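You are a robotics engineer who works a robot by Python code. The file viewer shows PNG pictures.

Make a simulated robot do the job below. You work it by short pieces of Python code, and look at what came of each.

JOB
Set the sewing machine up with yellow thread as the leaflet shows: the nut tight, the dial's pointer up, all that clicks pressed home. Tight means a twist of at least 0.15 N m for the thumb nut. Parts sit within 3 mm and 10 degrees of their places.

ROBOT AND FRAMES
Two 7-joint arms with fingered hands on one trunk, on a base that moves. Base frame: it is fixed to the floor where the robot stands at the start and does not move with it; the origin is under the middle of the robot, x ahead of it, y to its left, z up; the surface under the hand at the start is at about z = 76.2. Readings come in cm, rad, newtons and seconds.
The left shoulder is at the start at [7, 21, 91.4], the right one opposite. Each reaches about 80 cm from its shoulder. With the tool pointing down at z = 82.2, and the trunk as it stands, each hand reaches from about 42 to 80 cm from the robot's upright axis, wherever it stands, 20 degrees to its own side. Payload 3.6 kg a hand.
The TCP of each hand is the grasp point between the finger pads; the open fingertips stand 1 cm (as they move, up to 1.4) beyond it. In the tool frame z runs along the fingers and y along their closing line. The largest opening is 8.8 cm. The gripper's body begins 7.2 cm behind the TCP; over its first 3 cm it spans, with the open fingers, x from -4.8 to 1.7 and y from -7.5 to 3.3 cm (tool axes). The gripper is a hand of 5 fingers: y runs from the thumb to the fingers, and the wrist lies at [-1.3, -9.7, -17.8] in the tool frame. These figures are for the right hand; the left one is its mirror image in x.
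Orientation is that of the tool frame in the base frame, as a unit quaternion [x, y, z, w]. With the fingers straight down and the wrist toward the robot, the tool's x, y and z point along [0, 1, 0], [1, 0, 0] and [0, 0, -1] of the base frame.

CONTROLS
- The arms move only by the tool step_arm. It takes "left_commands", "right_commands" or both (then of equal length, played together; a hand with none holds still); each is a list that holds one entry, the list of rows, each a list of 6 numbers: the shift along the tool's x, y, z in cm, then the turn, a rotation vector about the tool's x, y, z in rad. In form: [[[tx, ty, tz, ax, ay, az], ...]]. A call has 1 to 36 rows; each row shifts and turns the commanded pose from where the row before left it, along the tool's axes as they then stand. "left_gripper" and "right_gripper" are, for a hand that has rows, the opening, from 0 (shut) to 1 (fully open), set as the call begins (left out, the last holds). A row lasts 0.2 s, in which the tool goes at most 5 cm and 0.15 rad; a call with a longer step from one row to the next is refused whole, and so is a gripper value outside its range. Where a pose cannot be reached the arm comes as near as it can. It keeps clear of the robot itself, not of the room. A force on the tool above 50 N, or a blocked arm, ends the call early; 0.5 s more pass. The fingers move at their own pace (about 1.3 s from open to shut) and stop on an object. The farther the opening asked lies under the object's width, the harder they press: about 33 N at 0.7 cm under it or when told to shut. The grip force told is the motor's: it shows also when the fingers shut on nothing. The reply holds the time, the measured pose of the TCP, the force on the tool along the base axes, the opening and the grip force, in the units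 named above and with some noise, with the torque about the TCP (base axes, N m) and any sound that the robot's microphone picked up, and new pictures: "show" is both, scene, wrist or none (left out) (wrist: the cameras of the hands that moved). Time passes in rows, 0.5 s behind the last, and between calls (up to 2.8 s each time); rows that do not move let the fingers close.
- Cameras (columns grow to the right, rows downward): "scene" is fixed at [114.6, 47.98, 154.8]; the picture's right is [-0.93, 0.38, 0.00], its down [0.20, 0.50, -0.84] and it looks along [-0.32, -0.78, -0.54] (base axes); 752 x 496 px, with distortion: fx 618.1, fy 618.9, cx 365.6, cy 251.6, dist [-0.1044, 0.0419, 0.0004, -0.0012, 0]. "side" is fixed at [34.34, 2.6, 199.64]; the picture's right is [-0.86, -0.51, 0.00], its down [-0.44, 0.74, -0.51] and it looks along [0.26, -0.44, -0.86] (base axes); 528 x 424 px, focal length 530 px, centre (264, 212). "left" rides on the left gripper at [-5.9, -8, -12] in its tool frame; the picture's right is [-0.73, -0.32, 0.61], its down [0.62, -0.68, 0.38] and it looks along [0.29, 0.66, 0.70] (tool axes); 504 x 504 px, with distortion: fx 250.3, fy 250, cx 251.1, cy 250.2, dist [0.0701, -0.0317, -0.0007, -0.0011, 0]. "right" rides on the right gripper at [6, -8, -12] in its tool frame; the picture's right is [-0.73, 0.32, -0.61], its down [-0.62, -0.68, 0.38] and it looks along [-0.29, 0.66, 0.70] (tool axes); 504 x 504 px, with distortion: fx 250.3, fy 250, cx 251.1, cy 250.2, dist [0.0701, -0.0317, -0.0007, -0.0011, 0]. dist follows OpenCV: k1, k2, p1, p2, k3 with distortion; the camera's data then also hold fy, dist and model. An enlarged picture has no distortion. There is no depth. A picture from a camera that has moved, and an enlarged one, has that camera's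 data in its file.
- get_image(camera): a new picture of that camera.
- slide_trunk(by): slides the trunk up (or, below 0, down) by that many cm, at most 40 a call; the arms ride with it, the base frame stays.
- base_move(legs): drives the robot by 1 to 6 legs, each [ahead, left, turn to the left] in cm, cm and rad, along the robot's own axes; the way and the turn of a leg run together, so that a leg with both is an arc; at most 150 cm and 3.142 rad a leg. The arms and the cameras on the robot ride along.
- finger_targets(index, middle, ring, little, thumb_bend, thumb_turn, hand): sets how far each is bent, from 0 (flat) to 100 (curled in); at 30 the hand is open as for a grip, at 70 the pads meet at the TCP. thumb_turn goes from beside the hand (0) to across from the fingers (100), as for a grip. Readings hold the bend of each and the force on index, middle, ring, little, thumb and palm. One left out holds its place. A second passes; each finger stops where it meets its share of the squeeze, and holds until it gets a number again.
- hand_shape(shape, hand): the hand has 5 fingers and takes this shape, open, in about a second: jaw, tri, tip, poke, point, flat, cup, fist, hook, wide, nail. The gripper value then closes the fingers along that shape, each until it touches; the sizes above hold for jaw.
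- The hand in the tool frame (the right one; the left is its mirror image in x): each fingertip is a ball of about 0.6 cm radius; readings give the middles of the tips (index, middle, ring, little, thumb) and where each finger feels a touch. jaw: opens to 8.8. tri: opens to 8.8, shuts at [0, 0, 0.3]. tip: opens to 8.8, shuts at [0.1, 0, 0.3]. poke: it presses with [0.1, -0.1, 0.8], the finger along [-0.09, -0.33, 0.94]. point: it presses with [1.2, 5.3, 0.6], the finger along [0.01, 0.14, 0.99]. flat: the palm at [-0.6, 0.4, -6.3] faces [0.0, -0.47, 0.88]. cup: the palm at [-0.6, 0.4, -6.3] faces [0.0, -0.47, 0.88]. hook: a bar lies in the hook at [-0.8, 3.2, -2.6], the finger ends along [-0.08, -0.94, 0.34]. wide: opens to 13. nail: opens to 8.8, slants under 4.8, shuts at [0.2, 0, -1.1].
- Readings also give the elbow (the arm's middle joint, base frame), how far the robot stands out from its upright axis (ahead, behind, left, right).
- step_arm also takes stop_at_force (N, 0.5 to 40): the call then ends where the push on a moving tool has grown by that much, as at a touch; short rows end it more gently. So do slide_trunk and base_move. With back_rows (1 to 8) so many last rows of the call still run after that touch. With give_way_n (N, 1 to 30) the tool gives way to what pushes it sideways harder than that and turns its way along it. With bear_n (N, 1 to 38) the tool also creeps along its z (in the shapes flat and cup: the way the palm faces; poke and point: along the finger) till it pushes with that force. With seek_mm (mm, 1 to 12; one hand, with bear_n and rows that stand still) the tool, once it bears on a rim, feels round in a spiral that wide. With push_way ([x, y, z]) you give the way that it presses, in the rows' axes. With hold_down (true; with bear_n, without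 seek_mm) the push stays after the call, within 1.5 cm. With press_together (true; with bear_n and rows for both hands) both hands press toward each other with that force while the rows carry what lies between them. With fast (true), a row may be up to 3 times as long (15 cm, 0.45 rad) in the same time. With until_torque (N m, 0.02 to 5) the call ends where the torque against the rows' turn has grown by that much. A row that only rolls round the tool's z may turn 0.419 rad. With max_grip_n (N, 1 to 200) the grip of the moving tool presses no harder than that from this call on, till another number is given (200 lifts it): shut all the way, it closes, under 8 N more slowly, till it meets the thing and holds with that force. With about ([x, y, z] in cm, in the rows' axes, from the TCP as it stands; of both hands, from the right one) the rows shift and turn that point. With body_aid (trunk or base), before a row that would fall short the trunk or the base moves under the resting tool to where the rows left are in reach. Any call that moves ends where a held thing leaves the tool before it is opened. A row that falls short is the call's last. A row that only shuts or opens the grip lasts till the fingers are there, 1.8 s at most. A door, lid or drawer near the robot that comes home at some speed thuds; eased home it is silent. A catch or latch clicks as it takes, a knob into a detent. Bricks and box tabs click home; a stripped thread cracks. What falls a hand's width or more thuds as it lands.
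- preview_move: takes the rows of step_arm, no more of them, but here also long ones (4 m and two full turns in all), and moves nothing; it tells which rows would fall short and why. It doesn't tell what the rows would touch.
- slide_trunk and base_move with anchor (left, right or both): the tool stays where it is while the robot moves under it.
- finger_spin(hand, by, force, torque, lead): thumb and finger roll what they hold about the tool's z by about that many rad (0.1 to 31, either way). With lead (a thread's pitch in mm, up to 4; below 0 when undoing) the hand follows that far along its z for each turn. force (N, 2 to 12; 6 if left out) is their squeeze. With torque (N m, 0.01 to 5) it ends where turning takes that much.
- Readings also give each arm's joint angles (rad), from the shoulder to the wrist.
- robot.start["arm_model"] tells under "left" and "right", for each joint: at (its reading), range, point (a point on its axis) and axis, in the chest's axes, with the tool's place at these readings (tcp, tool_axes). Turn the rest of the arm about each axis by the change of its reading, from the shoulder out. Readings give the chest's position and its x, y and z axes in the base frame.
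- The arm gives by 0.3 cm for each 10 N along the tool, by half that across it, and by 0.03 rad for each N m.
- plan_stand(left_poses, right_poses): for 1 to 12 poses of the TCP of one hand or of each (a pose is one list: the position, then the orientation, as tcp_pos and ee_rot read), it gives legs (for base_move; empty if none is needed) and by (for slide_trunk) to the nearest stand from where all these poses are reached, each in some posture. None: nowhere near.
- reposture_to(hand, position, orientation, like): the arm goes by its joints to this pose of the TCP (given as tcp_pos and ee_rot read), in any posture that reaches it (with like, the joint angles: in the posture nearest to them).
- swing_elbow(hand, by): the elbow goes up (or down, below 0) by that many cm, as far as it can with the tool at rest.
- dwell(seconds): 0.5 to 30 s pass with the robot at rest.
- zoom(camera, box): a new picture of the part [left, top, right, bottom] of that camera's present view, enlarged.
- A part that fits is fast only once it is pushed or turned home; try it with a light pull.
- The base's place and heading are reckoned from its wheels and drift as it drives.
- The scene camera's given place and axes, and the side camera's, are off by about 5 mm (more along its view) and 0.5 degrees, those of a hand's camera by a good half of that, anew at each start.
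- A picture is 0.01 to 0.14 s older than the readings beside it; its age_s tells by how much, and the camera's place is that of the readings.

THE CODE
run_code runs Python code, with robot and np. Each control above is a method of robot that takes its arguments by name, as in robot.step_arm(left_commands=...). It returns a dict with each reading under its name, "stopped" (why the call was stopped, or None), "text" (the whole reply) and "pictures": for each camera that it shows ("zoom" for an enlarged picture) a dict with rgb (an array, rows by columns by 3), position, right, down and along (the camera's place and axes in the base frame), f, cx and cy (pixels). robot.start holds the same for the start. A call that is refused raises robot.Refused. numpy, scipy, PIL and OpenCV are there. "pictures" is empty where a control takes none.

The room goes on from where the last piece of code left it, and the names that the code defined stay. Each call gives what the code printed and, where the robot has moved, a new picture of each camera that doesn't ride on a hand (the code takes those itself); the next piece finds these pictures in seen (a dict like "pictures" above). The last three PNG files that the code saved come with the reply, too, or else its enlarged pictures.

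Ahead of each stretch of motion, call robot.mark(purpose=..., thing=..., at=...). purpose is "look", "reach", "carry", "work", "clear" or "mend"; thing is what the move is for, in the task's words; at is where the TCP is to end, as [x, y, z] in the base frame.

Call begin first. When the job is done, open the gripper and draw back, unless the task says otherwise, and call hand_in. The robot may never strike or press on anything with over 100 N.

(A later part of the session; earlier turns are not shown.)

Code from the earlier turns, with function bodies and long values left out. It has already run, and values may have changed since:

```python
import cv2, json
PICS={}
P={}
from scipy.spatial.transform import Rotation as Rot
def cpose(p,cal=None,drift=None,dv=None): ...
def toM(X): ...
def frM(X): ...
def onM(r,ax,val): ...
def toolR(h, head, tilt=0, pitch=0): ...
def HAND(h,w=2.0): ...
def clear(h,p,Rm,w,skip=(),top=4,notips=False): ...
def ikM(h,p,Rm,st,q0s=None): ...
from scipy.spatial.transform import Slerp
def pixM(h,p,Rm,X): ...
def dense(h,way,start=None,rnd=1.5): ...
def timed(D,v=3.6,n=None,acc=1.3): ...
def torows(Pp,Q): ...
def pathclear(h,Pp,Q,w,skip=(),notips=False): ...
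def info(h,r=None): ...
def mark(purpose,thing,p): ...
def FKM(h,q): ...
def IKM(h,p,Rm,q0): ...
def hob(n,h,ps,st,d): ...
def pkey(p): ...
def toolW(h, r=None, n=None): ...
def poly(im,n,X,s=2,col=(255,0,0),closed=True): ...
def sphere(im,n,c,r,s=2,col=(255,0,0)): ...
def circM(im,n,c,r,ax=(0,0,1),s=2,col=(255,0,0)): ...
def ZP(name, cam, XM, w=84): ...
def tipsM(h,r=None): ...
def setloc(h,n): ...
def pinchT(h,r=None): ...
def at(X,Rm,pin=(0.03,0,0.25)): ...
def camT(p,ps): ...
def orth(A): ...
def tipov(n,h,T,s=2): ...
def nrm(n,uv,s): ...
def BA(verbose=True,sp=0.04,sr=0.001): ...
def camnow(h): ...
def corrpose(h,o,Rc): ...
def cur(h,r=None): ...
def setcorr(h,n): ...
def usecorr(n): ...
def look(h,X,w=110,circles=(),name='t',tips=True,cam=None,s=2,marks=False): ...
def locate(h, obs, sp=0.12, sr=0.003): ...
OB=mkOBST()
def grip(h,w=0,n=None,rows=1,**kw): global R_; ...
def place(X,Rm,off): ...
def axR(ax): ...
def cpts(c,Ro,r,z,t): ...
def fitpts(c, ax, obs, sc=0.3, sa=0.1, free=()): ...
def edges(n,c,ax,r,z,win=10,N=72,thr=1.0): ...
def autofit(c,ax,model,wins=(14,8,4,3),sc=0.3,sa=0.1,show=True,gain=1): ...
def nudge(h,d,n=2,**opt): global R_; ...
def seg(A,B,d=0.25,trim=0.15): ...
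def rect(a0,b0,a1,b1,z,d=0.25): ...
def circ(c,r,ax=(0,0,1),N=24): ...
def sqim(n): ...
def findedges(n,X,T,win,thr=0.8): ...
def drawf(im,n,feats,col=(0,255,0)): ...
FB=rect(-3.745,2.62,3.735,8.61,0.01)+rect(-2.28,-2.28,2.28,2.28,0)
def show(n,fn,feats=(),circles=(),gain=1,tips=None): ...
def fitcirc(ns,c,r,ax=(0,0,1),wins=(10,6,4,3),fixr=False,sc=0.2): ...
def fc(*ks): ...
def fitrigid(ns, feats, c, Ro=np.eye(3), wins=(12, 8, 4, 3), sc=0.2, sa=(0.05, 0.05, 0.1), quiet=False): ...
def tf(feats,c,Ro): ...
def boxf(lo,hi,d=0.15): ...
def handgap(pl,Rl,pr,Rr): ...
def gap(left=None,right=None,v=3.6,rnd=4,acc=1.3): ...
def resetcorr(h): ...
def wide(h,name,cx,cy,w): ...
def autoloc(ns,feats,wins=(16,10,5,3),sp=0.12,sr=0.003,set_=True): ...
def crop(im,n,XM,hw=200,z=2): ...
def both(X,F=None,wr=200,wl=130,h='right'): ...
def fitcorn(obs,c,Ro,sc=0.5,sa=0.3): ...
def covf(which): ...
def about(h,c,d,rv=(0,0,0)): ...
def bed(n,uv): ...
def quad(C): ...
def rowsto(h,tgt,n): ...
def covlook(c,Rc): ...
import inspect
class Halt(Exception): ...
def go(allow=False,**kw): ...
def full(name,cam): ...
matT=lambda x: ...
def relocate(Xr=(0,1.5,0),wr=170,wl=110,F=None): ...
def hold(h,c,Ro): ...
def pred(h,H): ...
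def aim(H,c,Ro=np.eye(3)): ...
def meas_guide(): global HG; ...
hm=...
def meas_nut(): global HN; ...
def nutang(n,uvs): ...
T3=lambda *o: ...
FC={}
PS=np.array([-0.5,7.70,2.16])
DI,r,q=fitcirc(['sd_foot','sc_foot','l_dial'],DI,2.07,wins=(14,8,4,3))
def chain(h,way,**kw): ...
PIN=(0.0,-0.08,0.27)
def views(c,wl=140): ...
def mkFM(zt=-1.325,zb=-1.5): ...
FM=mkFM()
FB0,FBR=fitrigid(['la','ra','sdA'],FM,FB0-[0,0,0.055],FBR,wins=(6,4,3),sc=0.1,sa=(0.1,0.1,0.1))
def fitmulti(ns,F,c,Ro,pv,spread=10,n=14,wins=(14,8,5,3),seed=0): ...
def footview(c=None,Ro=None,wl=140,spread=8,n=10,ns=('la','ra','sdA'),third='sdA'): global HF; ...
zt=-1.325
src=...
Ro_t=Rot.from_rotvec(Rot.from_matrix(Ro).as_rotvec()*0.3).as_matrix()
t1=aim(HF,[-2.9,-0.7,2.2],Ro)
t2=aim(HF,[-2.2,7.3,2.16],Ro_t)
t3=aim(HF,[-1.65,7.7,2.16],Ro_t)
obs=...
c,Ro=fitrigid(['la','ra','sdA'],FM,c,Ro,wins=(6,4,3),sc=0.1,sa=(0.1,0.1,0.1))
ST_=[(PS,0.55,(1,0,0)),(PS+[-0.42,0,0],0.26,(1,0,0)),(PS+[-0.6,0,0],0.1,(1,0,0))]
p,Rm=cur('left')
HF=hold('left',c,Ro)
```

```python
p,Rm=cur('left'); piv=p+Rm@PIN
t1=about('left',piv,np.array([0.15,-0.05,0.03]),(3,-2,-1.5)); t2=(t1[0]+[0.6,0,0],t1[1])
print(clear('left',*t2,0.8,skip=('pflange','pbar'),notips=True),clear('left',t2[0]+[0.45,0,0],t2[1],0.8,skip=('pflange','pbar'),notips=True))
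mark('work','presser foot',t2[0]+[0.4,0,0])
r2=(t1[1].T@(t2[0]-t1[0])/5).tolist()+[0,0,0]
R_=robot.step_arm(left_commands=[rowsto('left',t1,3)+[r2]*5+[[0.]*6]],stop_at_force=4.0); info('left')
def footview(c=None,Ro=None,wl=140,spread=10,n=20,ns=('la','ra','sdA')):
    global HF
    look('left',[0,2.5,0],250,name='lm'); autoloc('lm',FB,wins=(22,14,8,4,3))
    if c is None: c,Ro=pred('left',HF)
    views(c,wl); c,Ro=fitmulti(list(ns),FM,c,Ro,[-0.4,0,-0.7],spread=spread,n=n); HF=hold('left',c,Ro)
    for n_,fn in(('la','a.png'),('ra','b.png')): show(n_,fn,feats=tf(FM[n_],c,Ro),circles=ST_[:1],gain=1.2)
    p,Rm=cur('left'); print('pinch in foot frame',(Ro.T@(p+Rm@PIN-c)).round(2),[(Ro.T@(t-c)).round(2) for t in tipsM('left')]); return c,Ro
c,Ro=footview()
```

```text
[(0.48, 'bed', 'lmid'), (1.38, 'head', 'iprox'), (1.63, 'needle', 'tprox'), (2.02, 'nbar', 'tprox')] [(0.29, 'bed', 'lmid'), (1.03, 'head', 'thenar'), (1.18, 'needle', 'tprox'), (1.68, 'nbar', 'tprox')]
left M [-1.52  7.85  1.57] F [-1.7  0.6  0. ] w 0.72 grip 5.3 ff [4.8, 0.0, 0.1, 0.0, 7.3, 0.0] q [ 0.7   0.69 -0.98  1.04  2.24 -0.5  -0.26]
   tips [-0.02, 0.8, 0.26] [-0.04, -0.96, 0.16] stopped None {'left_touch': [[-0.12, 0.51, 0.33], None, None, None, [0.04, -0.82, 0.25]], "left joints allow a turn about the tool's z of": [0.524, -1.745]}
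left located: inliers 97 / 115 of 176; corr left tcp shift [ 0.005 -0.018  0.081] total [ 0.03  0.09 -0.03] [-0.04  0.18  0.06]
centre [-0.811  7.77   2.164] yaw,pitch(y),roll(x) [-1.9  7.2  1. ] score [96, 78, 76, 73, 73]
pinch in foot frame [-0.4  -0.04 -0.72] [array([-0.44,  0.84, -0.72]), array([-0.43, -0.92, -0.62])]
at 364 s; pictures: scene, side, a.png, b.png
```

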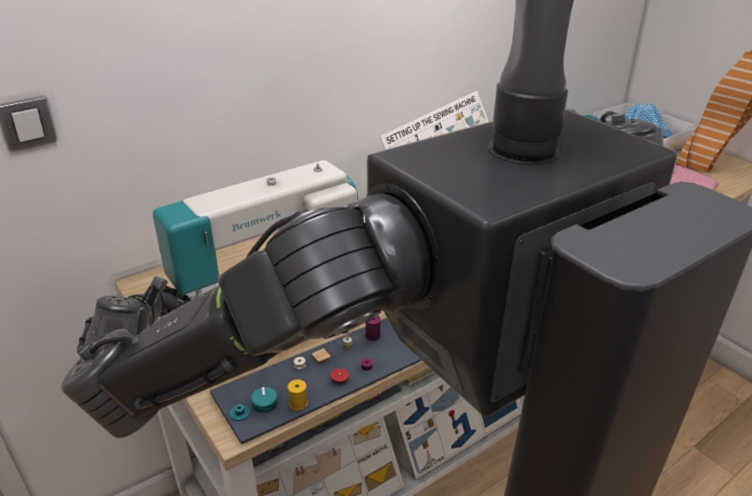

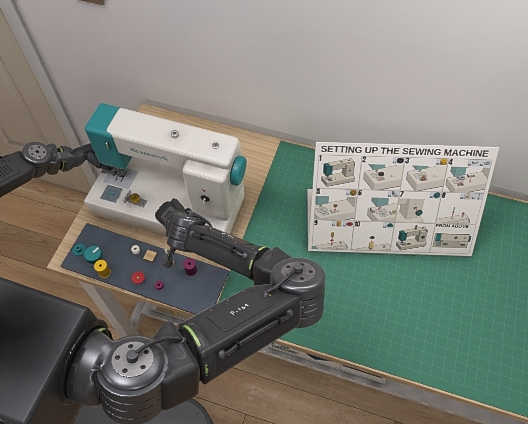

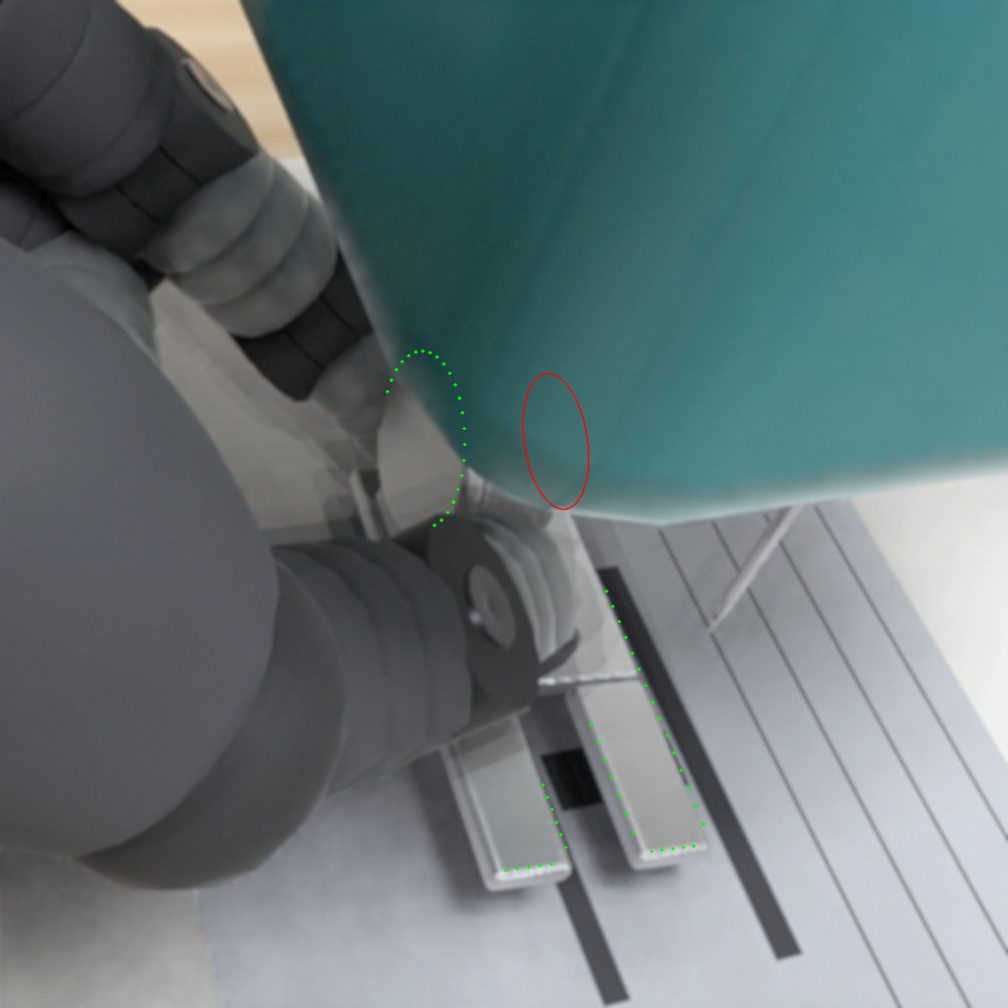

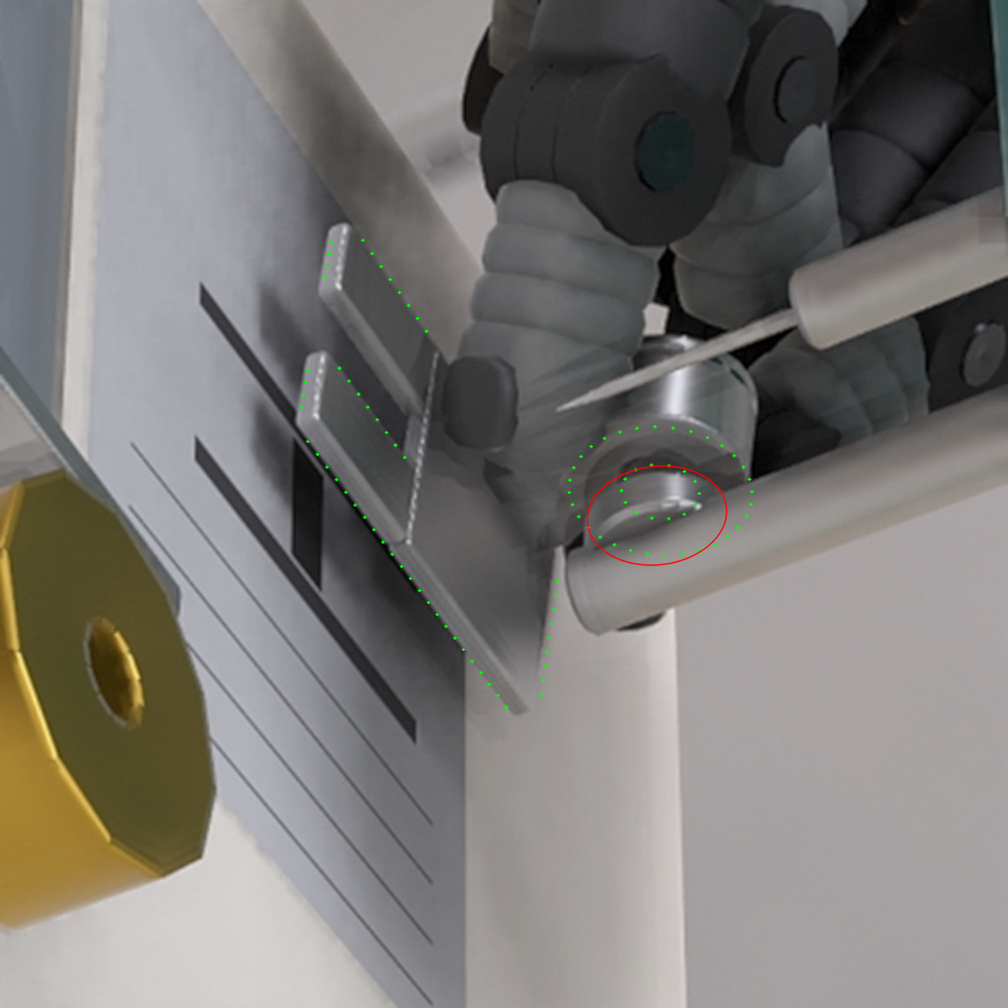

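```python
p,Rm=cur('left'); piv=p+Rm@PIN
t1=about('left',piv,np.array([0.85,-0.05,0.03]),(0,2,0))
R_=robot.step_arm(left_commands=[rowsto('left',t1,8)+[[0.]*6]],stop_at_force=9.0); info('left')
c,Ro=footview(PS+[-0.1,0,0],np.eye(3))
```

```text
left M [-0.93  7.81  1.74] F [-6.5  0.3 -1.3] w 0.79 grip 12.1 ff [10.7, 0.0, 0.0, 0.0, 14.4, 0.0] q [ 0.73  0.7  -1.04  1.09  2.19 -0.45 -0.19]
   tips [-0.08, 0.86, 0.25] [-0.05, -0.97, 0.21] stopped None {'left_touch': [[-0.3, 0.57, 0.31], None, None, None, [0.07, -0.82, 0.4]], "left joints allow a turn about the tool's z of": [0.524, -0.175], 'heard': 'snap'}
left located: inliers 81 / 87 of 176; corr left tcp shift [-0.015 -0.061  0.174] total [0.01 0.03 0.14] [-0.    0.04 -0.  ]
centre [-0.639  7.705  2.248] yaw,pitch(y),roll(x) [ 3.4 -0.2 -0.4] score [90, 79, 78, 77, 76]
pinch in foot frame [-0.09 -0.02 -0.5 ] [array([-0.02,  0.92, -0.4 ]), array([-0.14, -0.91, -0.44])]
at 367 s; pictures: scene, side, a.png, b.png
```

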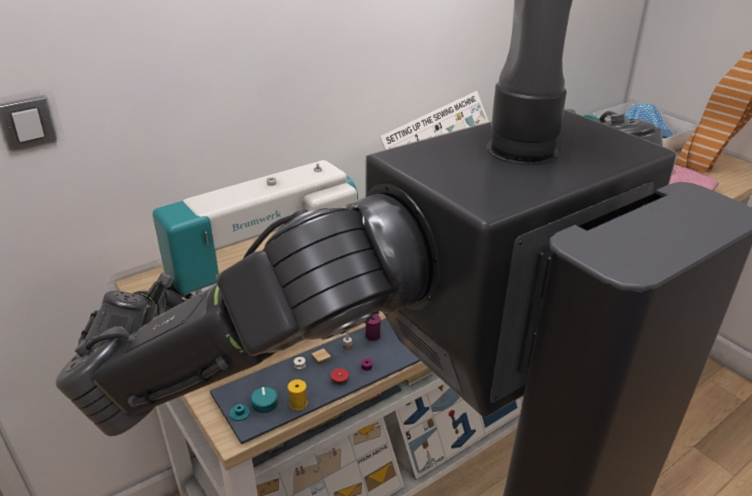

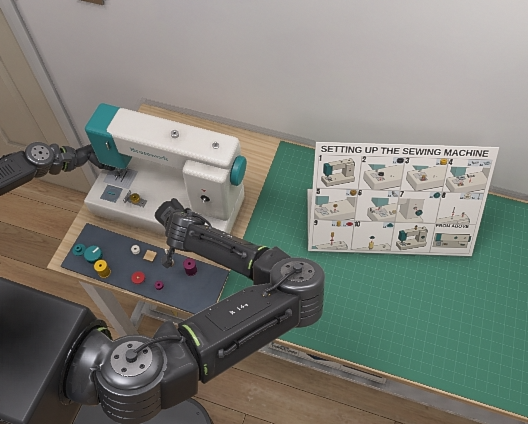

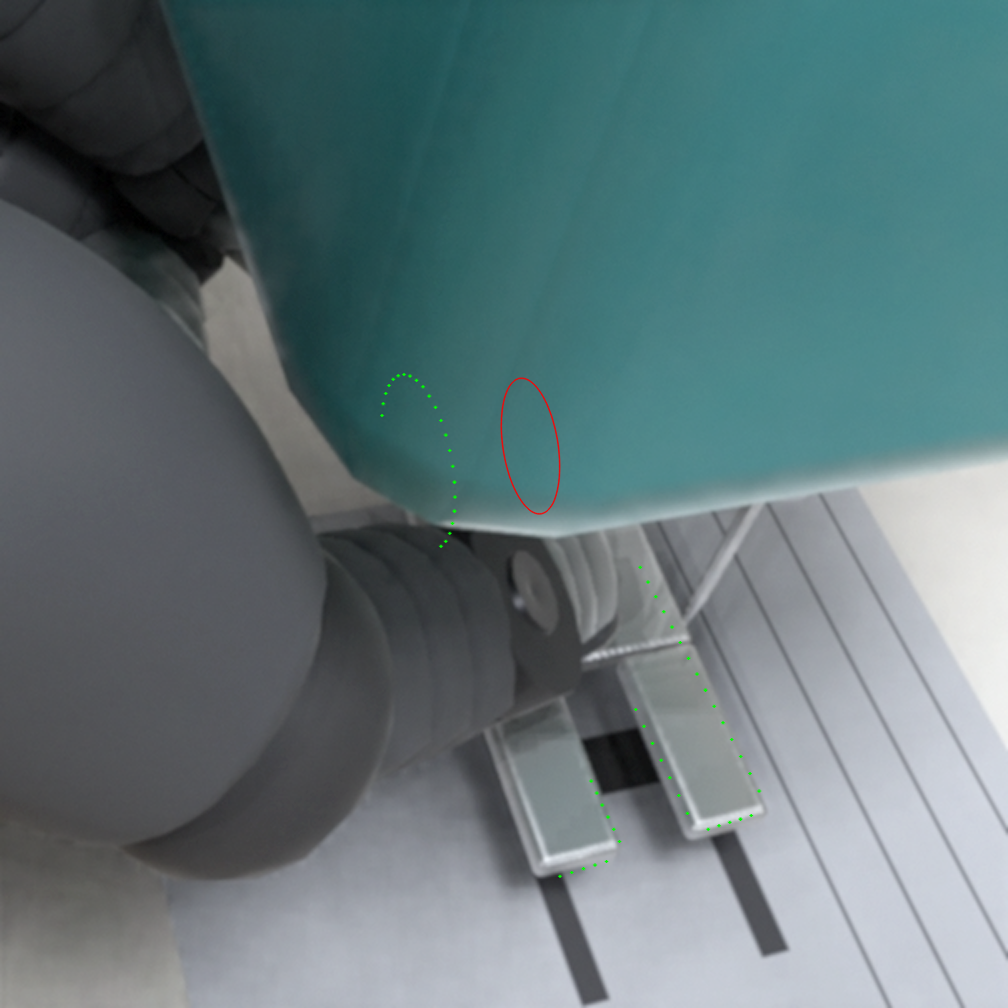

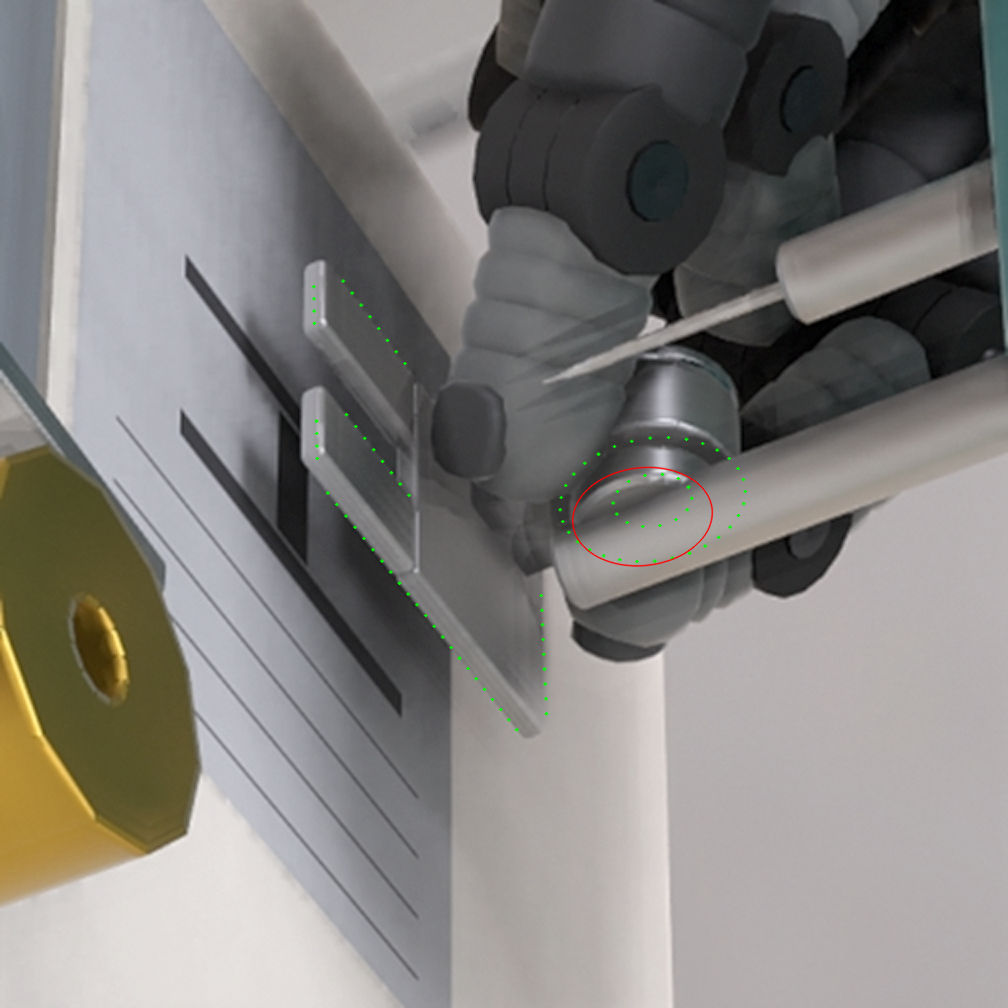

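```python
p,Rm=cur('left'); r=(Rm.T@np.array([-0.14,0,0])).tolist()+[0,0,0]
R_=robot.step_arm(left_commands=[[r]*6+[[0.]*6]*2]); info('left')
look('right',[0,1.5,0],110,name='rm'); autoloc('rm',FB,wins=(14,8,4,3))
c,Ro=footview(PS+[-0.02,0,0],np.eye(3),spread=6)
```

```text
left M [-1.19  7.64  1.87] F [ 4.7  0.4 -3.1] w 0.75 grip 11.8 ff [10.5, 0.1, 0.0, 0.0, 14.2, 0.1] q [ 0.72  0.71 -1.02  1.09  2.19 -0.46 -0.21]
   tips [-0.08, 0.86, 0.25] [-0.08, -0.85, 0.16] stopped None {'left_mean force': [-4.29, -1.76, -3.51], 'left_touch': [[-0.27, 0.63, 0.28], None, None, None, [0.0, -0.72, 0.34]], 'right_mean force': [-0.03, -0.2, -0.12], "left joints allow a turn about the tool's z of": [0.524, -0.175]}
right located: inliers 130 / 137 of 176; corr right tcp shift [-0.006  0.051  0.031] total [-0.17 -0.1  -0.08] [-0.11  0.03  0.09]
left located: inliers 85 / 86 of 176; corr left tcp shift [-0.001  0.1   -0.031] total [0.01 0.13 0.11] [ 0.08  0.03 -0.06]
centre [-0.406  7.687  2.221] yaw,pitch(y),roll(x) [-0.  -0.2  1.3] score [104, 99, 91, 90, 87]
pinch in foot frame [-0.57 -0.03 -0.54] [array([-0.56,  0.91, -0.48]), array([-0.59, -0.8 , -0.4 ])]
at 368 s; pictures: scene, side, a.png, b.png
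```

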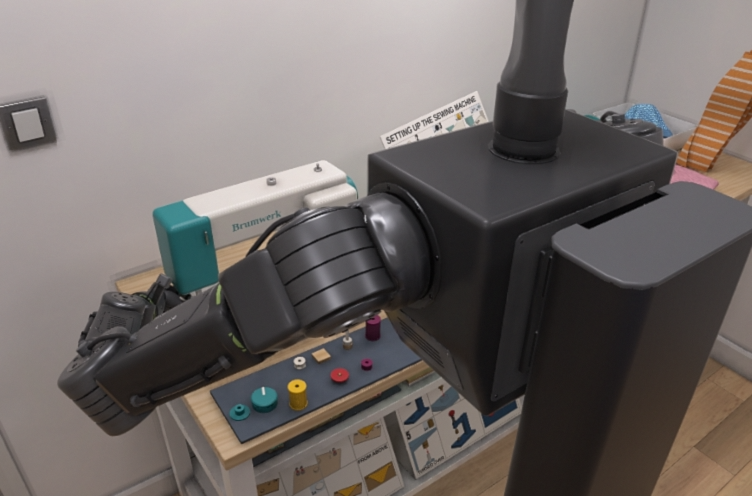

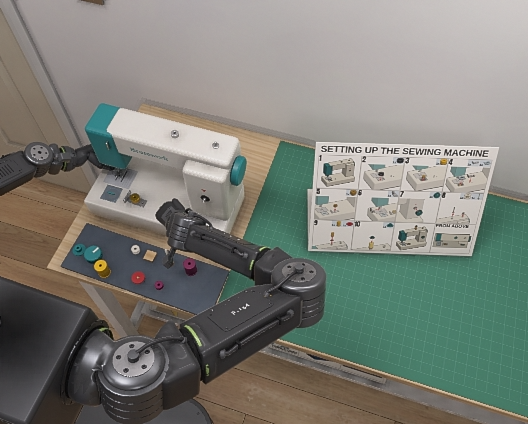

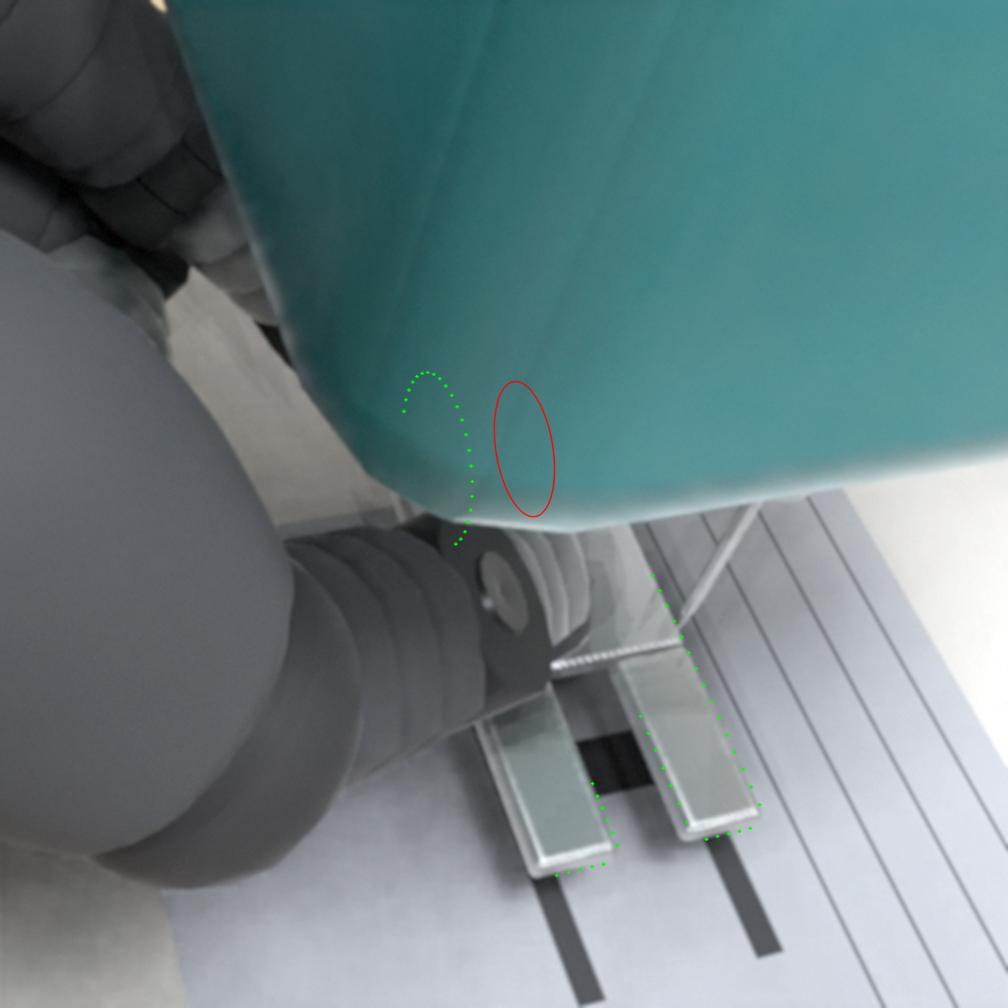

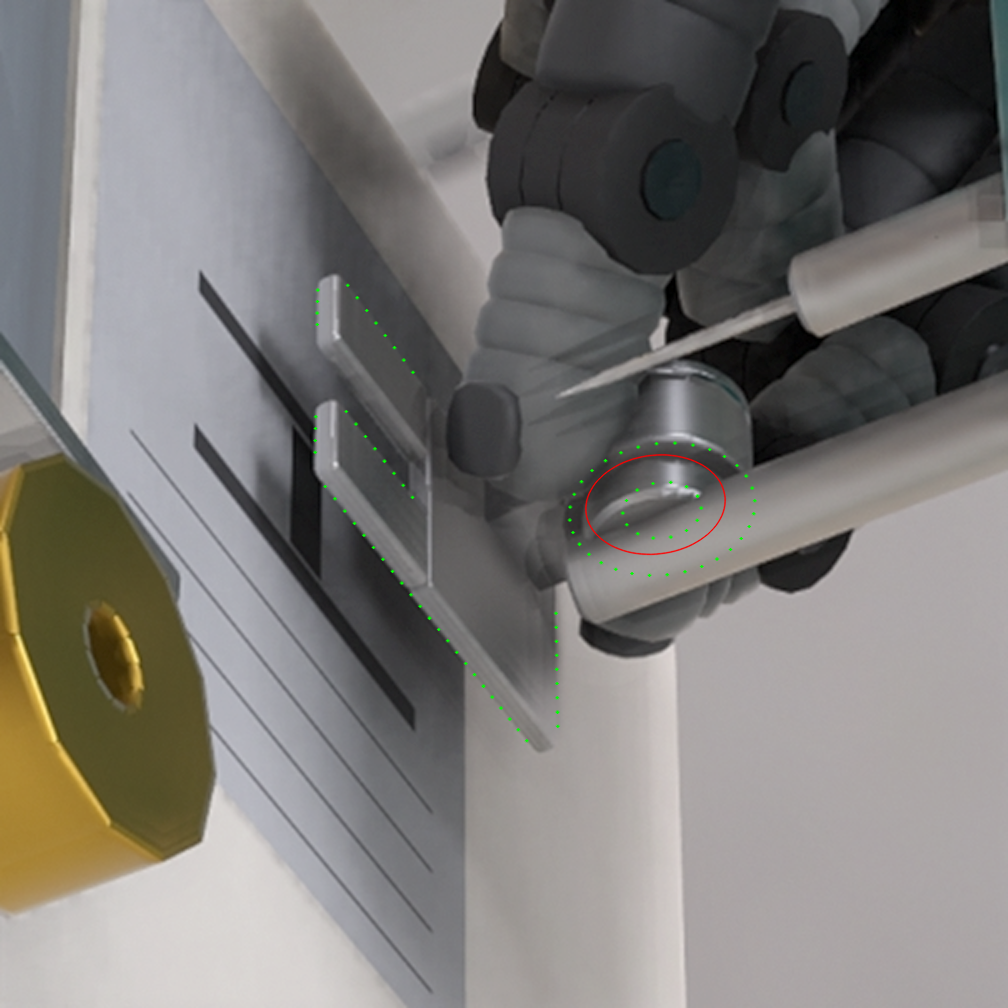

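```python
mark('clear','presser foot',[-7,5,2.5])
grip('left',1.9,rows=1)
OB['foot']=('b',np.array([-1.25,4.7,0.6]),np.array([0.85,8.5,0.95]),0); OB['footring']=('b',np.array([-1.4,6.97,1.43]),np.array([-0.5,8.43,2.9]),0.3)
ZP('sdB','side',np.array([10,-14,-4.]),130)
for k,z,r in(('yspool',-1.96,1.51),('wbob',-5.02,1.04),('felt',-5.07,1.61)):
    c,rr,q=fitcirc(['sdB'],np.r_[OB[k][1][:2],z],r,wins=(14,8,4,3),fixr=True,sc=0.05); c=onM((cpose(PICS['sdB'])[0],frM(c)-cpose(PICS['sdB'])[0]),2,z); print(k,c.round(2),q); OB[k]=(OB[k][0],c)+tuple(OB[k][2:])
PTR=np.degrees(np.arctan2(*(FC['ptr_out']-FC['ptr_in'])[[1,0]])); print(PTR)
pd=np.array([np.cos(np.radians(PTR)),np.sin(np.radians(PTR)),0]); DR=np.array([np.cross(pd,[0,0,1]),pd,[0,0,1]]).T   # dial frame: y pointer, z face
DRF=np.array([[1,0,0],[0,0,1],[0,-1,0]],float).T
SH=toM(P['shaft_tip']); print(SH,toM(P['shaft_disc']))
_HAND=HAND; TRI={'left':False,'right':False}
def HAND(h,w=2.0):
    pts,rad,ids=_HAND(h,w)
    if TRI[h]:
        k=(ids<3); mid=pts[k]+np.array([1.4 if h=='left' else -1.4,0,0]); keep=~((ids>=3)&(ids<6))
        return np.vstack([pts[keep],mid]),np.r_[rad[keep],rad[k]],np.r_[ids[keep],ids[k]+3]
    return pts,rad,ids
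TRI['left']=TRI['right']=True
res=[]
for h in('left','right'):
    qh=np.array(R_[h+'_joint angles']) if h=='right' else np.array([1.2,0.9,-1.8,1.9,0.6,-0.9,1.0])
    for hd in (range(-70,80,10) if h=='left' else range(80,230,10)):
        for tl in(-15,0,15):
            Rm=toolR(h,hd,tl); p,_=at([DI[0],DI[1],-5.2],Rm,PIN); cl=clear(h,p,Rm,5.1,skip=('dial','table'),top=1)[0]
            if cl[0]<0.1: continue
            Rf_=DRF@DR.T@Rm; pf,_=at([SH[0],0.2,SH[2]],Rf_,PIN); cf=clear(h,pf,Rf_,4.4,skip=('dial',),notips=True,top=1)[0]
            b1=ikM(h,p,Rm,(16.9,-53.9,89,123.3)); b2=ikM(h,pf,Rf_,(16.9,-53.9,89,123.3))
            print(h,hd,tl,cl,cf,round(b1[0],2),round(b2[0],2),b2[1].round(1))
```

```text
left M [-1.15  7.73  1.78] F [0.1 0.8 0.3] w 1.78 grip 0.0 ff [0.0, 0.0, 0.1, 0.1, 0.1, 0.0] q [ 0.72  0.7  -1.02  1.09  2.19 -0.46 -0.21]
   tips [-0.17, 1.46, 0.37] [-0.22, -1.6, 0.13] stopped None {'left_mean force': [-0.39, -0.47, 0.11], 'right_mean force': [0.08, 0.14, -0.16], "left joints allow a turn about the tool's z of": [0.524, -0.175]}
yspool [  5.75 -18.83  -1.96] 48/48
wbob [ 10.67 -10.78  -5.02] 47/47
felt [ 14.72 -17.86  -5.07] 48/48
66.5478899925798
[2.67412528e+01 1.71044087e-02 9.19621296e+00] [26.74674989  1.04778436  9.25158689]
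left -70 -15 (0.3, 'yspool', 'mdist') (0.75, 'col', 'mdist') 0.23 0.7 [ 0.7  0.3 -1.4  1.6 -0.4 -0.7 -1.1]
left -70 0 (0.2, 'yspool', 'mmid') (0.4, 'col', 'mdist') 0.17 0.42 [ 0.7  0.2 -1.4  1.7 -0.2 -1.  -1.1]
left -60 -15 (0.13, 'yspool', 'mdist') (0.75, 'col', 'mdist') 0.29 0.7 [ 0.6  0.3 -1.4  1.6 -0.6 -0.6 -0.8]
left -30 15 (0.19, 'yspool', 'iprox') (0.05, 'col', 'mdist') 0.23 0.68 [ 0.7  0.3 -1.3  1.7 -0.4 -0.7 -0.4]
left -20 15 (0.21, 'cap', 'tdist') (0.05, 'col', 'mdist') 0.29 0.72 [ 0.7  0.3 -1.4  1.7 -0.6 -0.6  0.1]
left 10 -15 (0.21, 'cap', 'tdist') (-1.78, 'pspool', 'cam') 0.56 0.36 [ 0.5  0.  -1.3  1.  -2.  -1.1  1.3]
left 10 0 (0.21, 'cap', 'tdist') (0.4, 'col', 'mdist') 0.7 0.59 [ 0.5  0.2 -1.3  1.3 -1.8 -0.8  1.2]
left 10 15 (0.18, 'caphub', 'tdist') (0.05, 'col', 'mdist') 0.54 0.7 [ 0.6  0.3 -1.3  1.5 -1.5 -0.6  1.2]
left 20 -15 (0.32, 'cap', 'tdist') (-2.65, 'pspool', 'cam') 0.51 0.25 [ 0.5 -0.1 -1.2  0.9 -2.1 -1.2  1.5]
left 20 0 (0.31, 'cap', 'tdist') (-1.17, 'pspool', 'cam') 0.64 0.51 [ 0.5  0.1 -1.3  1.2 -1.9 -0.9  1.5]
left 20 15 (0.3, 'cap', 'tdist') (0.05, 'col', 'mdist') 0.65 0.67 [ 0.6  0.3 -1.3  1.4 -1.7 -0.7  1.5]
left 30 -15 (0.62, 'cap', 'tdist') (-0.64, 'pspool', 'cam') 0.48 0.14 [ 0.4 -0.2 -1.1  0.8 -2.2 -1.3  1.6]
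left 30 0 (0.61, 'cap', 'tdist') (-1.59, 'pspool', 'cam') 0.59 0.4 [ 0.5  0.1 -1.2  1.1 -2.  -1.   1.6]
left 30 15 (0.59, 'cap', 'tdist') (0.05, 'col', 'mdist') 0.76 0.62 [ 0.5  0.2 -1.3  1.3 -1.9 -0.8  1.7]
left 40 -15 (1.04, 'cap', 'tdist') (-0.95, 'pspool', 'wrist') 0.45 0.03 [ 0.4 -0.2 -1.1  0.6 -2.2 -1.4  1.8]
left 40 0 (1.03, 'cap', 'tdist') (-0.85, 'pspool', 'cam') 0.54 0.3 [ 0.4 -0.  -1.2  1.  -2.1 -1.1  1.8]
left 40 15 (1.01, 'cap', 'tdist') (0.05, 'col', 'mdist') 0.7 0.49 [ 0.5  0.2 -1.3  1.2 -1.9 -0.9  2. ]
left 50 -15 (1.51, 'cap', 'tdist') (-0.95, 'pspool', 'wrist') 0.43 -3.77 [ 0.5 -0.4 -0.9  0.5 -2.3 -1.4  2. ]
left 50 0 (1.49, 'cap', 'tdist') (-0.09, 'pbob', 'wrist') 0.5 0.19 [ 0.4 -0.1 -1.1  0.9 -2.1 -1.2  2. ]
left 50 15 (1.48, 'cap', 'tdist') (-0.81, 'pin', 'flange') 0.63 0.37 [ 0.5  0.1 -1.3  1.1 -2.  -1.   2.1]
left 60 -15 (1.99, 'cap', 'tdist') (-0.4, 'pspool', 'wrist') 0.36 -11.62 [ 0.5 -0.4 -0.9  0.3 -2.2 -1.4  2.2]
left 60 0 (1.98, 'cap', 'tdist') (-0.25, 'pspool', 'wrist') 0.47 0.1 [ 0.4 -0.2 -1.1  0.8 -2.2 -1.3  2.2]
left 60 15 (1.78, 'caphub', 'rmid') (-1.69, 'pin', 'flange') 0.58 0.25 [ 0.5  0.  -1.2  1.  -2.1 -1.2  2.3]
left 70 -15 (2.13, 'yspool', 'thenar') (0.44, 'table', 'wrist') 0.23 -14.78 [ 0.5 -0.4 -0.9  0.3 -2.1 -1.4  2.3]
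left 70 0 (2.43, 'caphub', 'rmid') (-0.61, 'pspool', 'wrist') 0.44 0.0 [ 0.4 -0.3 -1.   0.7 -2.2 -1.4  2.4]
left 70 15 (1.55, 'caphub', 'rmid') (-1.67, 'pin', 'flange') 0.52 0.14 [ 0.4 -0.1 -1.1  0.9 -2.1 -1.3  2.5]
right 80 -15 (1.82, 'yspool', 'lmid') (-1.12, 'pin', 'cam') -6.73 0.18 [ 0.2  0.2 -0.8  1.2 -2.2 -1.2  2.1]
right 80 0 (0.84, 'yspool', 'lmid') (0.22, 'pin', 'cam') 0.01 0.29 [ 0.3  0.4 -1.   1.3 -2.1 -1.1  2.2]
right 90 -15 (2.05, 'yspool', 'lmid') (-1.35, 'pin', 'cam') -2.59 0.21 [ 0.2  0.3 -0.9  1.2 -2.2 -1.2  2. ]
right 90 0 (1.31, 'yspool', 'lmid') (-0.95, 'pspool', 'cam') 0.09 0.35 [ 0.3  0.5 -1.   1.4 -2.1 -1.1  2.1]
right 90 15 (0.7, 'yspool', 'ldist') (0.05, 'col', 'mdist') 0.23 0.58 [ 0.   0.2 -0.3  1.5 -0.2  0.7 -0. ]
right 100 -15 (1.96, 'yspool', 'tdist') (-0.75, 'pspool', 'cam') -0.21 0.26 [ 0.3  0.3 -1.   1.3 -2.2 -1.2  1.8]
right 100 0 (1.81, 'yspool', 'tprox') (-1.58, 'pspool', 'cam') 0.13 0.42 [ 0.4  0.5 -1.1  1.4 -2.1 -1.   2. ]
right 100 15 (0.97, 'yspool', 'tmeta') (0.05, 'col', 'mdist') 0.28 0.62 [-0.   0.2 -0.3  1.5 -0.3  0.6 -0. ]
right 110 -15 (1.47, 'yspool', 'tdist') (-2.72, 'pspool', 'cam') 0.08 0.31 [ 0.3  0.4 -1.1  1.3 -2.2 -1.1  1.7]
right 110 0 (1.27, 'yspool', 'tprox') (-1.1, 'pspool', 'cam') 0.16 0.5 [ 0.4  0.6 -1.2  1.5 -2.  -0.9  1.8]
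right 110 15 (0.61, 'yspool', 'tprox') (0.05, 'col', 'mdist') 0.38 0.66 [-0.   0.3 -0.3  1.6 -0.5  0.5  0. ]
right 120 -15 (1.04, 'yspool', 'tdist') (-1.68, 'pspool', 'cam') 0.15 0.38 [ 0.4  0.5 -1.1  1.4 -2.1 -1.   1.6]
right 120 0 (0.79, 'yspool', 'tprox') (0.4, 'col', 'mdist') 0.25 0.6 [ 0.4  0.6 -1.2  1.6 -2.  -0.8  1.7]
right 120 15 (0.32, 'yspool', 'tprox') (0.05, 'col', 'mdist') 0.49 0.76 [ 0.6  0.8 -1.4  1.7 -1.8 -0.7  1.8]
right 130 -15 (0.66, 'yspool', 'tprox') (0.46, 'pspool', 'cam') 0.19 0.46 [ 0.4  0.6 -1.2  1.4 -2.1 -1.   1.4]
right 130 0 (0.4, 'yspool', 'tprox') (0.4, 'col', 'mdist') 0.36 0.71 [ 0.5  0.7 -1.2  1.6 -1.9 -0.7  1.5]
right 130 15 (0.18, 'yspool', 'tprox') (0.05, 'col', 'mdist') 0.53 0.77 [ 0.   0.4 -0.4  1.7 -0.9  0.2  0.3]
right 140 -15 (0.3, 'yspool', 'tprox') (0.75, 'col', 'mdist') 0.26 0.56 [ 0.5  0.6 -1.3  1.5 -2.  -0.9  1.3]
right 140 0 (0.18, 'yspool', 'tprox') (0.4, 'col', 'mdist') 0.46 0.83 [ 0.5  0.7 -1.2  1.7 -1.9 -0.6  1.3]
right 140 15 (0.13, 'yspool', 'tprox') (0.05, 'col', 'mdist') 0.53 0.71 [ 0.6  0.8 -1.2  1.8 -1.5 -0.4  1.1]
right 150 -15 (0.12, 'yspool', 'tprox') (0.75, 'col', 'mdist') 0.38 0.67 [ 0.5  0.7 -1.3  1.6 -2.  -0.7  1.1]
right 150 0 (0.16, 'yspool', 'tprox') (0.4, 'col', 'mdist') 0.49 0.77 [ 0.6  0.8 -1.4  1.7 -1.6 -0.6  1. ]
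right 150 15 (0.29, 'cap', 'idist') (0.05, 'col', 'mdist') 0.51 0.65 [ 0.6  0.8 -1.3  1.9 -1.  -0.3  0.6]
right 160 0 (0.14, 'caphub', 'idist') (0.4, 'col', 'mdist') 0.49 0.71 [ 0.3  0.7 -1.   1.8 -1.4 -0.2  0.5]
right 160 15 (0.2, 'cap', 'idist') (0.05, 'col', 'mdist') 0.48 0.6 [ 0.8  0.9 -1.4  1.9 -0.6 -0.4  0.2]
right 220 -15 (0.41, 'caphub', 'mdist') (0.75, 'col', 'mdist') 0.43 0.57 [ 0.8  0.8 -1.5  1.9 -0.2 -0.6 -1.3]
right 220 0 (0.19, 'cap', 'mdist') (0.4, 'col', 'mdist') 0.25 0.45 [ 0.8  0.7 -1.4  2.  -0.  -1.  -1.3]
at 370 s; pictures: scene, side, 590_zoom.png
```

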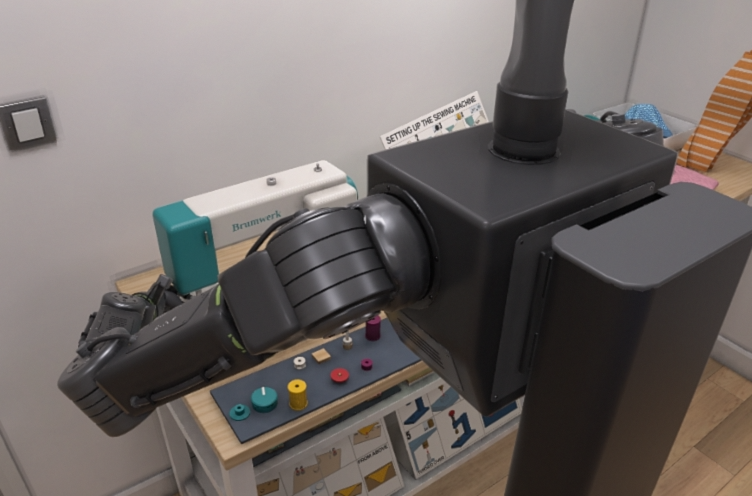

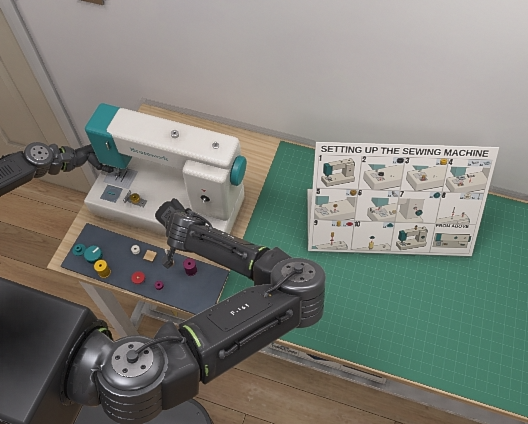

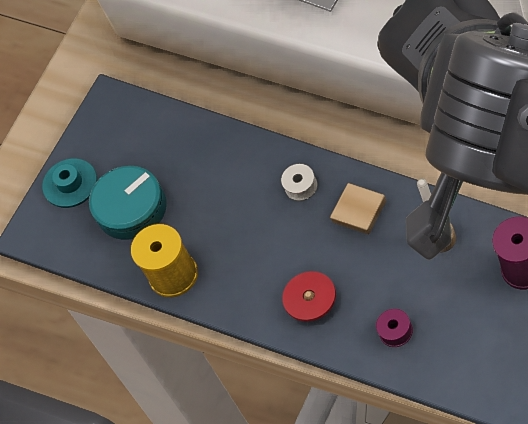

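```python
TRI['left']=False
for hd in(128,132,136,140):
    for tl in(-10,-5,0):
        Rm=toolR('right',hd,tl); p,_=at([DI[0],DI[1],-5.15],Rm,PIN)
        Rf_=DRF@DR.T@Rm; pf,_=at([SH[0],0.0,SH[2]],Rf_,PIN)
        print(hd,tl,clear('right',p,Rm,5.0,skip=('dial','table'),top=2),clear('right',pf,Rf_,4.4,skip=('dial','col'),top=2))
hml=hm.copy(); hml[:,0]=503-hml[:,0]
qL=np.array(R_['left_joint angles'])
for pk,hd,tl,pt in(((-10,-1,6),45,20,10),((-10,-1,6),60,25,10),((-10,0,6),70,30,10),((-10,-2,7),50,30,20),((-9,0,5),60,40,10)):
    Rm=toolR('left',hd,tl,pt); q,err,mg,_=IKM('left',pk,Rm,qL)
    v=[pixM('left',np.array(pk,float),Rm,np.array(X)) for X in(SH,[1,-15.5,-4.5],[17.5,8.65,22])]
    print(pk,hd,q.round(2),round(mg,2),clear('left',np.array(pk,float),Rm,2,top=1),handgap(np.array(pk,float),Rm,np.array([1,-15.5,-1.]),toolR('right',134,-5)),[(u.round(),round(d),round(-cv2.pointPolygonTest(hml,tuple(map(float,u)),True))) for u,d in v])
```

```text
128 -10 [(0.68, 'yspool', 'tprox'), (1.16, 'cap', 'idist')] [(0.46, 'pspool', 'cam'), (1.81, 'table', 'cam')]
128 -5 [(0.59, 'yspool', 'tprox'), (1.16, 'cap', 'idist')] [(1.11, 'pspool', 'cam'), (2.75, 'table', 'cam')]
128 0 [(0.5, 'yspool', 'tprox'), (1.17, 'cap', 'idist')] [(2.02, 'pspool', 'cam'), (3.73, 'table', 'cam')]
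132 -10 [(0.53, 'yspool', 'tprox'), (0.97, 'cap', 'idist')] [(1.26, 'pspool', 'cam'), (2.09, 'table', 'cam')]
132 -5 [(0.45, 'yspool', 'tprox'), (0.97, 'cap', 'idist')] [(1.87, 'pspool', 'cam'), (3.06, 'table', 'cam')]
132 0 [(0.38, 'yspool', 'tprox'), (0.98, 'cap', 'idist')] [(2.75, 'pspool', 'cam'), (4.08, 'table', 'cam')]
136 -10 [(0.4, 'yspool', 'tprox'), (0.79, 'cap', 'idist')] [(2.05, 'pspool', 'cam'), (2.42, 'table', 'cam')]
136 -5 [(0.33, 'yspool', 'tprox'), (0.8, 'cap', 'idist')] [(2.64, 'pspool', 'cam'), (3.42, 'table', 'cam')]
136 0 [(0.28, 'yspool', 'tprox'), (0.8, 'cap', 'idist')] [(3.47, 'pspool', 'cam'), (4.24, 'arm', 'mdist')]
140 -10 [(0.29, 'yspool', 'tprox'), (0.63, 'cap', 'idist')] [(2.81, 'table', 'cam'), (2.83, 'pspool', 'cam')]
140 -5 [(0.25, 'yspool', 'tprox'), (0.63, 'cap', 'idist')] [(3.4, 'pspool', 'cam'), (3.84, 'table', 'cam')]
140 0 [(0.21, 'yspool', 'tprox'), (0.63, 'cap', 'idist')] [(4.19, 'pspool', 'cam'), (4.32, 'arm', 'mdist')]
(-10, -1, 6) 45 [ 0.63  0.97 -0.79  1.37  1.91 -0.93 -0.72] 0.49 [(5.14, 'head', 'iprox')] (13.8, 'tdist', 'mprox') [(array([381.,  49.]), 32, 250), (array([532., 303.]), 19, 261), (array([256., -45.]), 25, 253)]
(-10, -1, 6) 60 [ 0.47  1.   -0.66  1.5   1.78 -0.76 -0.4 ] 0.66 [(5.72, 'head', 'iprox')] (13.2, 'tdist', 'mprox') [(array([476.,  51.]), 28, 317), (array([565., 382.]), 16, 307), (array([354., -76.]), 22, 327)]
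(-10, 0, 6) 70 [ 0.42  1.   -0.63  1.52  1.72 -0.66 -0.19] 0.76 [(5.67, 'head', 'imid')] (13.6, 'tdist', 'mprox') [(array([562.,  75.]), 24, 365), (array([595., 469.]), 14, 367), (array([449., -85.]), 19, 393)]
(-10, -2, 7) 50 [ 0.34  0.92 -0.43  1.41  1.99 -0.9  -0.69] 0.51 [(6.44, 'head', 'imid')] (12.8, 'tdist', 'mprox') [(array([420., 120.]), 35, 229), (array([528., 387.]), 18, 273), (array([323.,  29.]), 29, 225)]
(-9, 0, 5) 60 [ 0.51  0.85 -0.6   1.23  1.98 -0.96 -0.52] 0.46 [(4.61, 'head', 'imid')] (13.0, 'tdist', 'mprox') [(array([467., 122.]), 31, 261), (array([519., 435.]), 17, 285), (array([397., -24.]), 24, 313)]
at 370 s; pictures: none, as the robot has not moved
```

```python
p,Rm=cur('left'); LP=(np.array([-10,-2,7.]),toolR('left',42,25,20))
Lw=[(p+[-3.8,0,0.25],Rm),(p+[-7,-1.5,1.5],toolR('left',84,48,3)),LP]
Rd=toolR('right',131,0); tgD=at([DI[0],DI[1],-5.15],Rd,PIN)
pr,Rr=cur('right')
Rw=[(np.array([13,-10,5.]),toolR('right',143,-10)),(tgD[0]+[0,0,7],Rd),(tgD[0]+[0,0,4.0],Rd)]
print(gap(Lw,Rw,rnd=2)); go(left=Lw,right=Rw,rnd=2,rw=5.2,dry=True,skip=('foot','footring'))
print(clear('right',pr,Rr,8.8))
def chain(h,way,v=8,**kw):
    D=dense(h,way,**kw); Pp,Q=timed(D,v); rows=torows(Pp,Q); return robot.preview_move(**{h+'_commands':[rows]})['text'],len(rows)
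RdF=DRF@DR.T@Rd; tF=at([SH[0],-3.0,SH[2]],RdF,PIN)
sl=Slerp([0,1],Rot.from_matrix([Rd,RdF]))
W2=[(tgD[0]+[0,0,6],Rd),(np.array([8,-14,9.]),sl(0.3).as_matrix()),(np.array([22,-7,12.]),sl(0.85).as_matrix()),tF]
print(chain('right',Rw+[tgD]+W2+[(tF[0]+[0,3.2,0],RdF)]))
D=dense('right',W2,start=tgD,rnd=3); print(pathclear('right',D[1][::5],D[2][::5],4.4,skip=('dial','table','yspool','cap','caphub')))
```

```text
(13.0, 'tdist', 'iprox', 10)
left 11 rows [(0.36, 'pflange', 'tdist', 0), (0.46, 'needle', 'tdist', 0), (0.6, 'bed', 'lmid', 0)]
right 11 rows [(1.17, 'yspool', 'tdist', 51), (2.67, 'pin', 'tdist', 10), (3.1, 'dial', 'tdist', 51)]
every row is in reach
left fingertips at the last pose, as now bent (base frame): [[115.3, -37.6, 90.3], [119.4, -36.4, 93.9], [120.9, -37.0, 93.8], [121.9, -37.4, 93.7], [116.7, -35.0, 89.5]]
right fingertips at the last pose, as now bent (base frame): [[103.0, -26.6, 81.6], [101.5, -26.5, 85.9], [100.4, -27.4, 86.7], [99.7, -28.2, 87.2], [101.2, -25.5, 81.8]]
[(3.73, 'col', 'lprox'), (4.55, 'bed', 'idist'), (6.22, 'pin', 'tdist'), (6.29, 'pspool', 'tdist')]
('every row is in reach\nright fingertips at the last pose, as now bent (base frame): [[81.6, -47.0, 92.5], [79.1, -43.1, 92.6], [78.1, -42.5, 93.7], [77.5, -42.1, 94.6], [79.6, -47.2, 91.6]]', 17)
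[(3.69, 'col', 'mdist', 108), (3.95, 'pspool', 'cam', 108), (6.68, 'wbob', 'lmid', 0)]
at 370 s; pictures: scene, side
```

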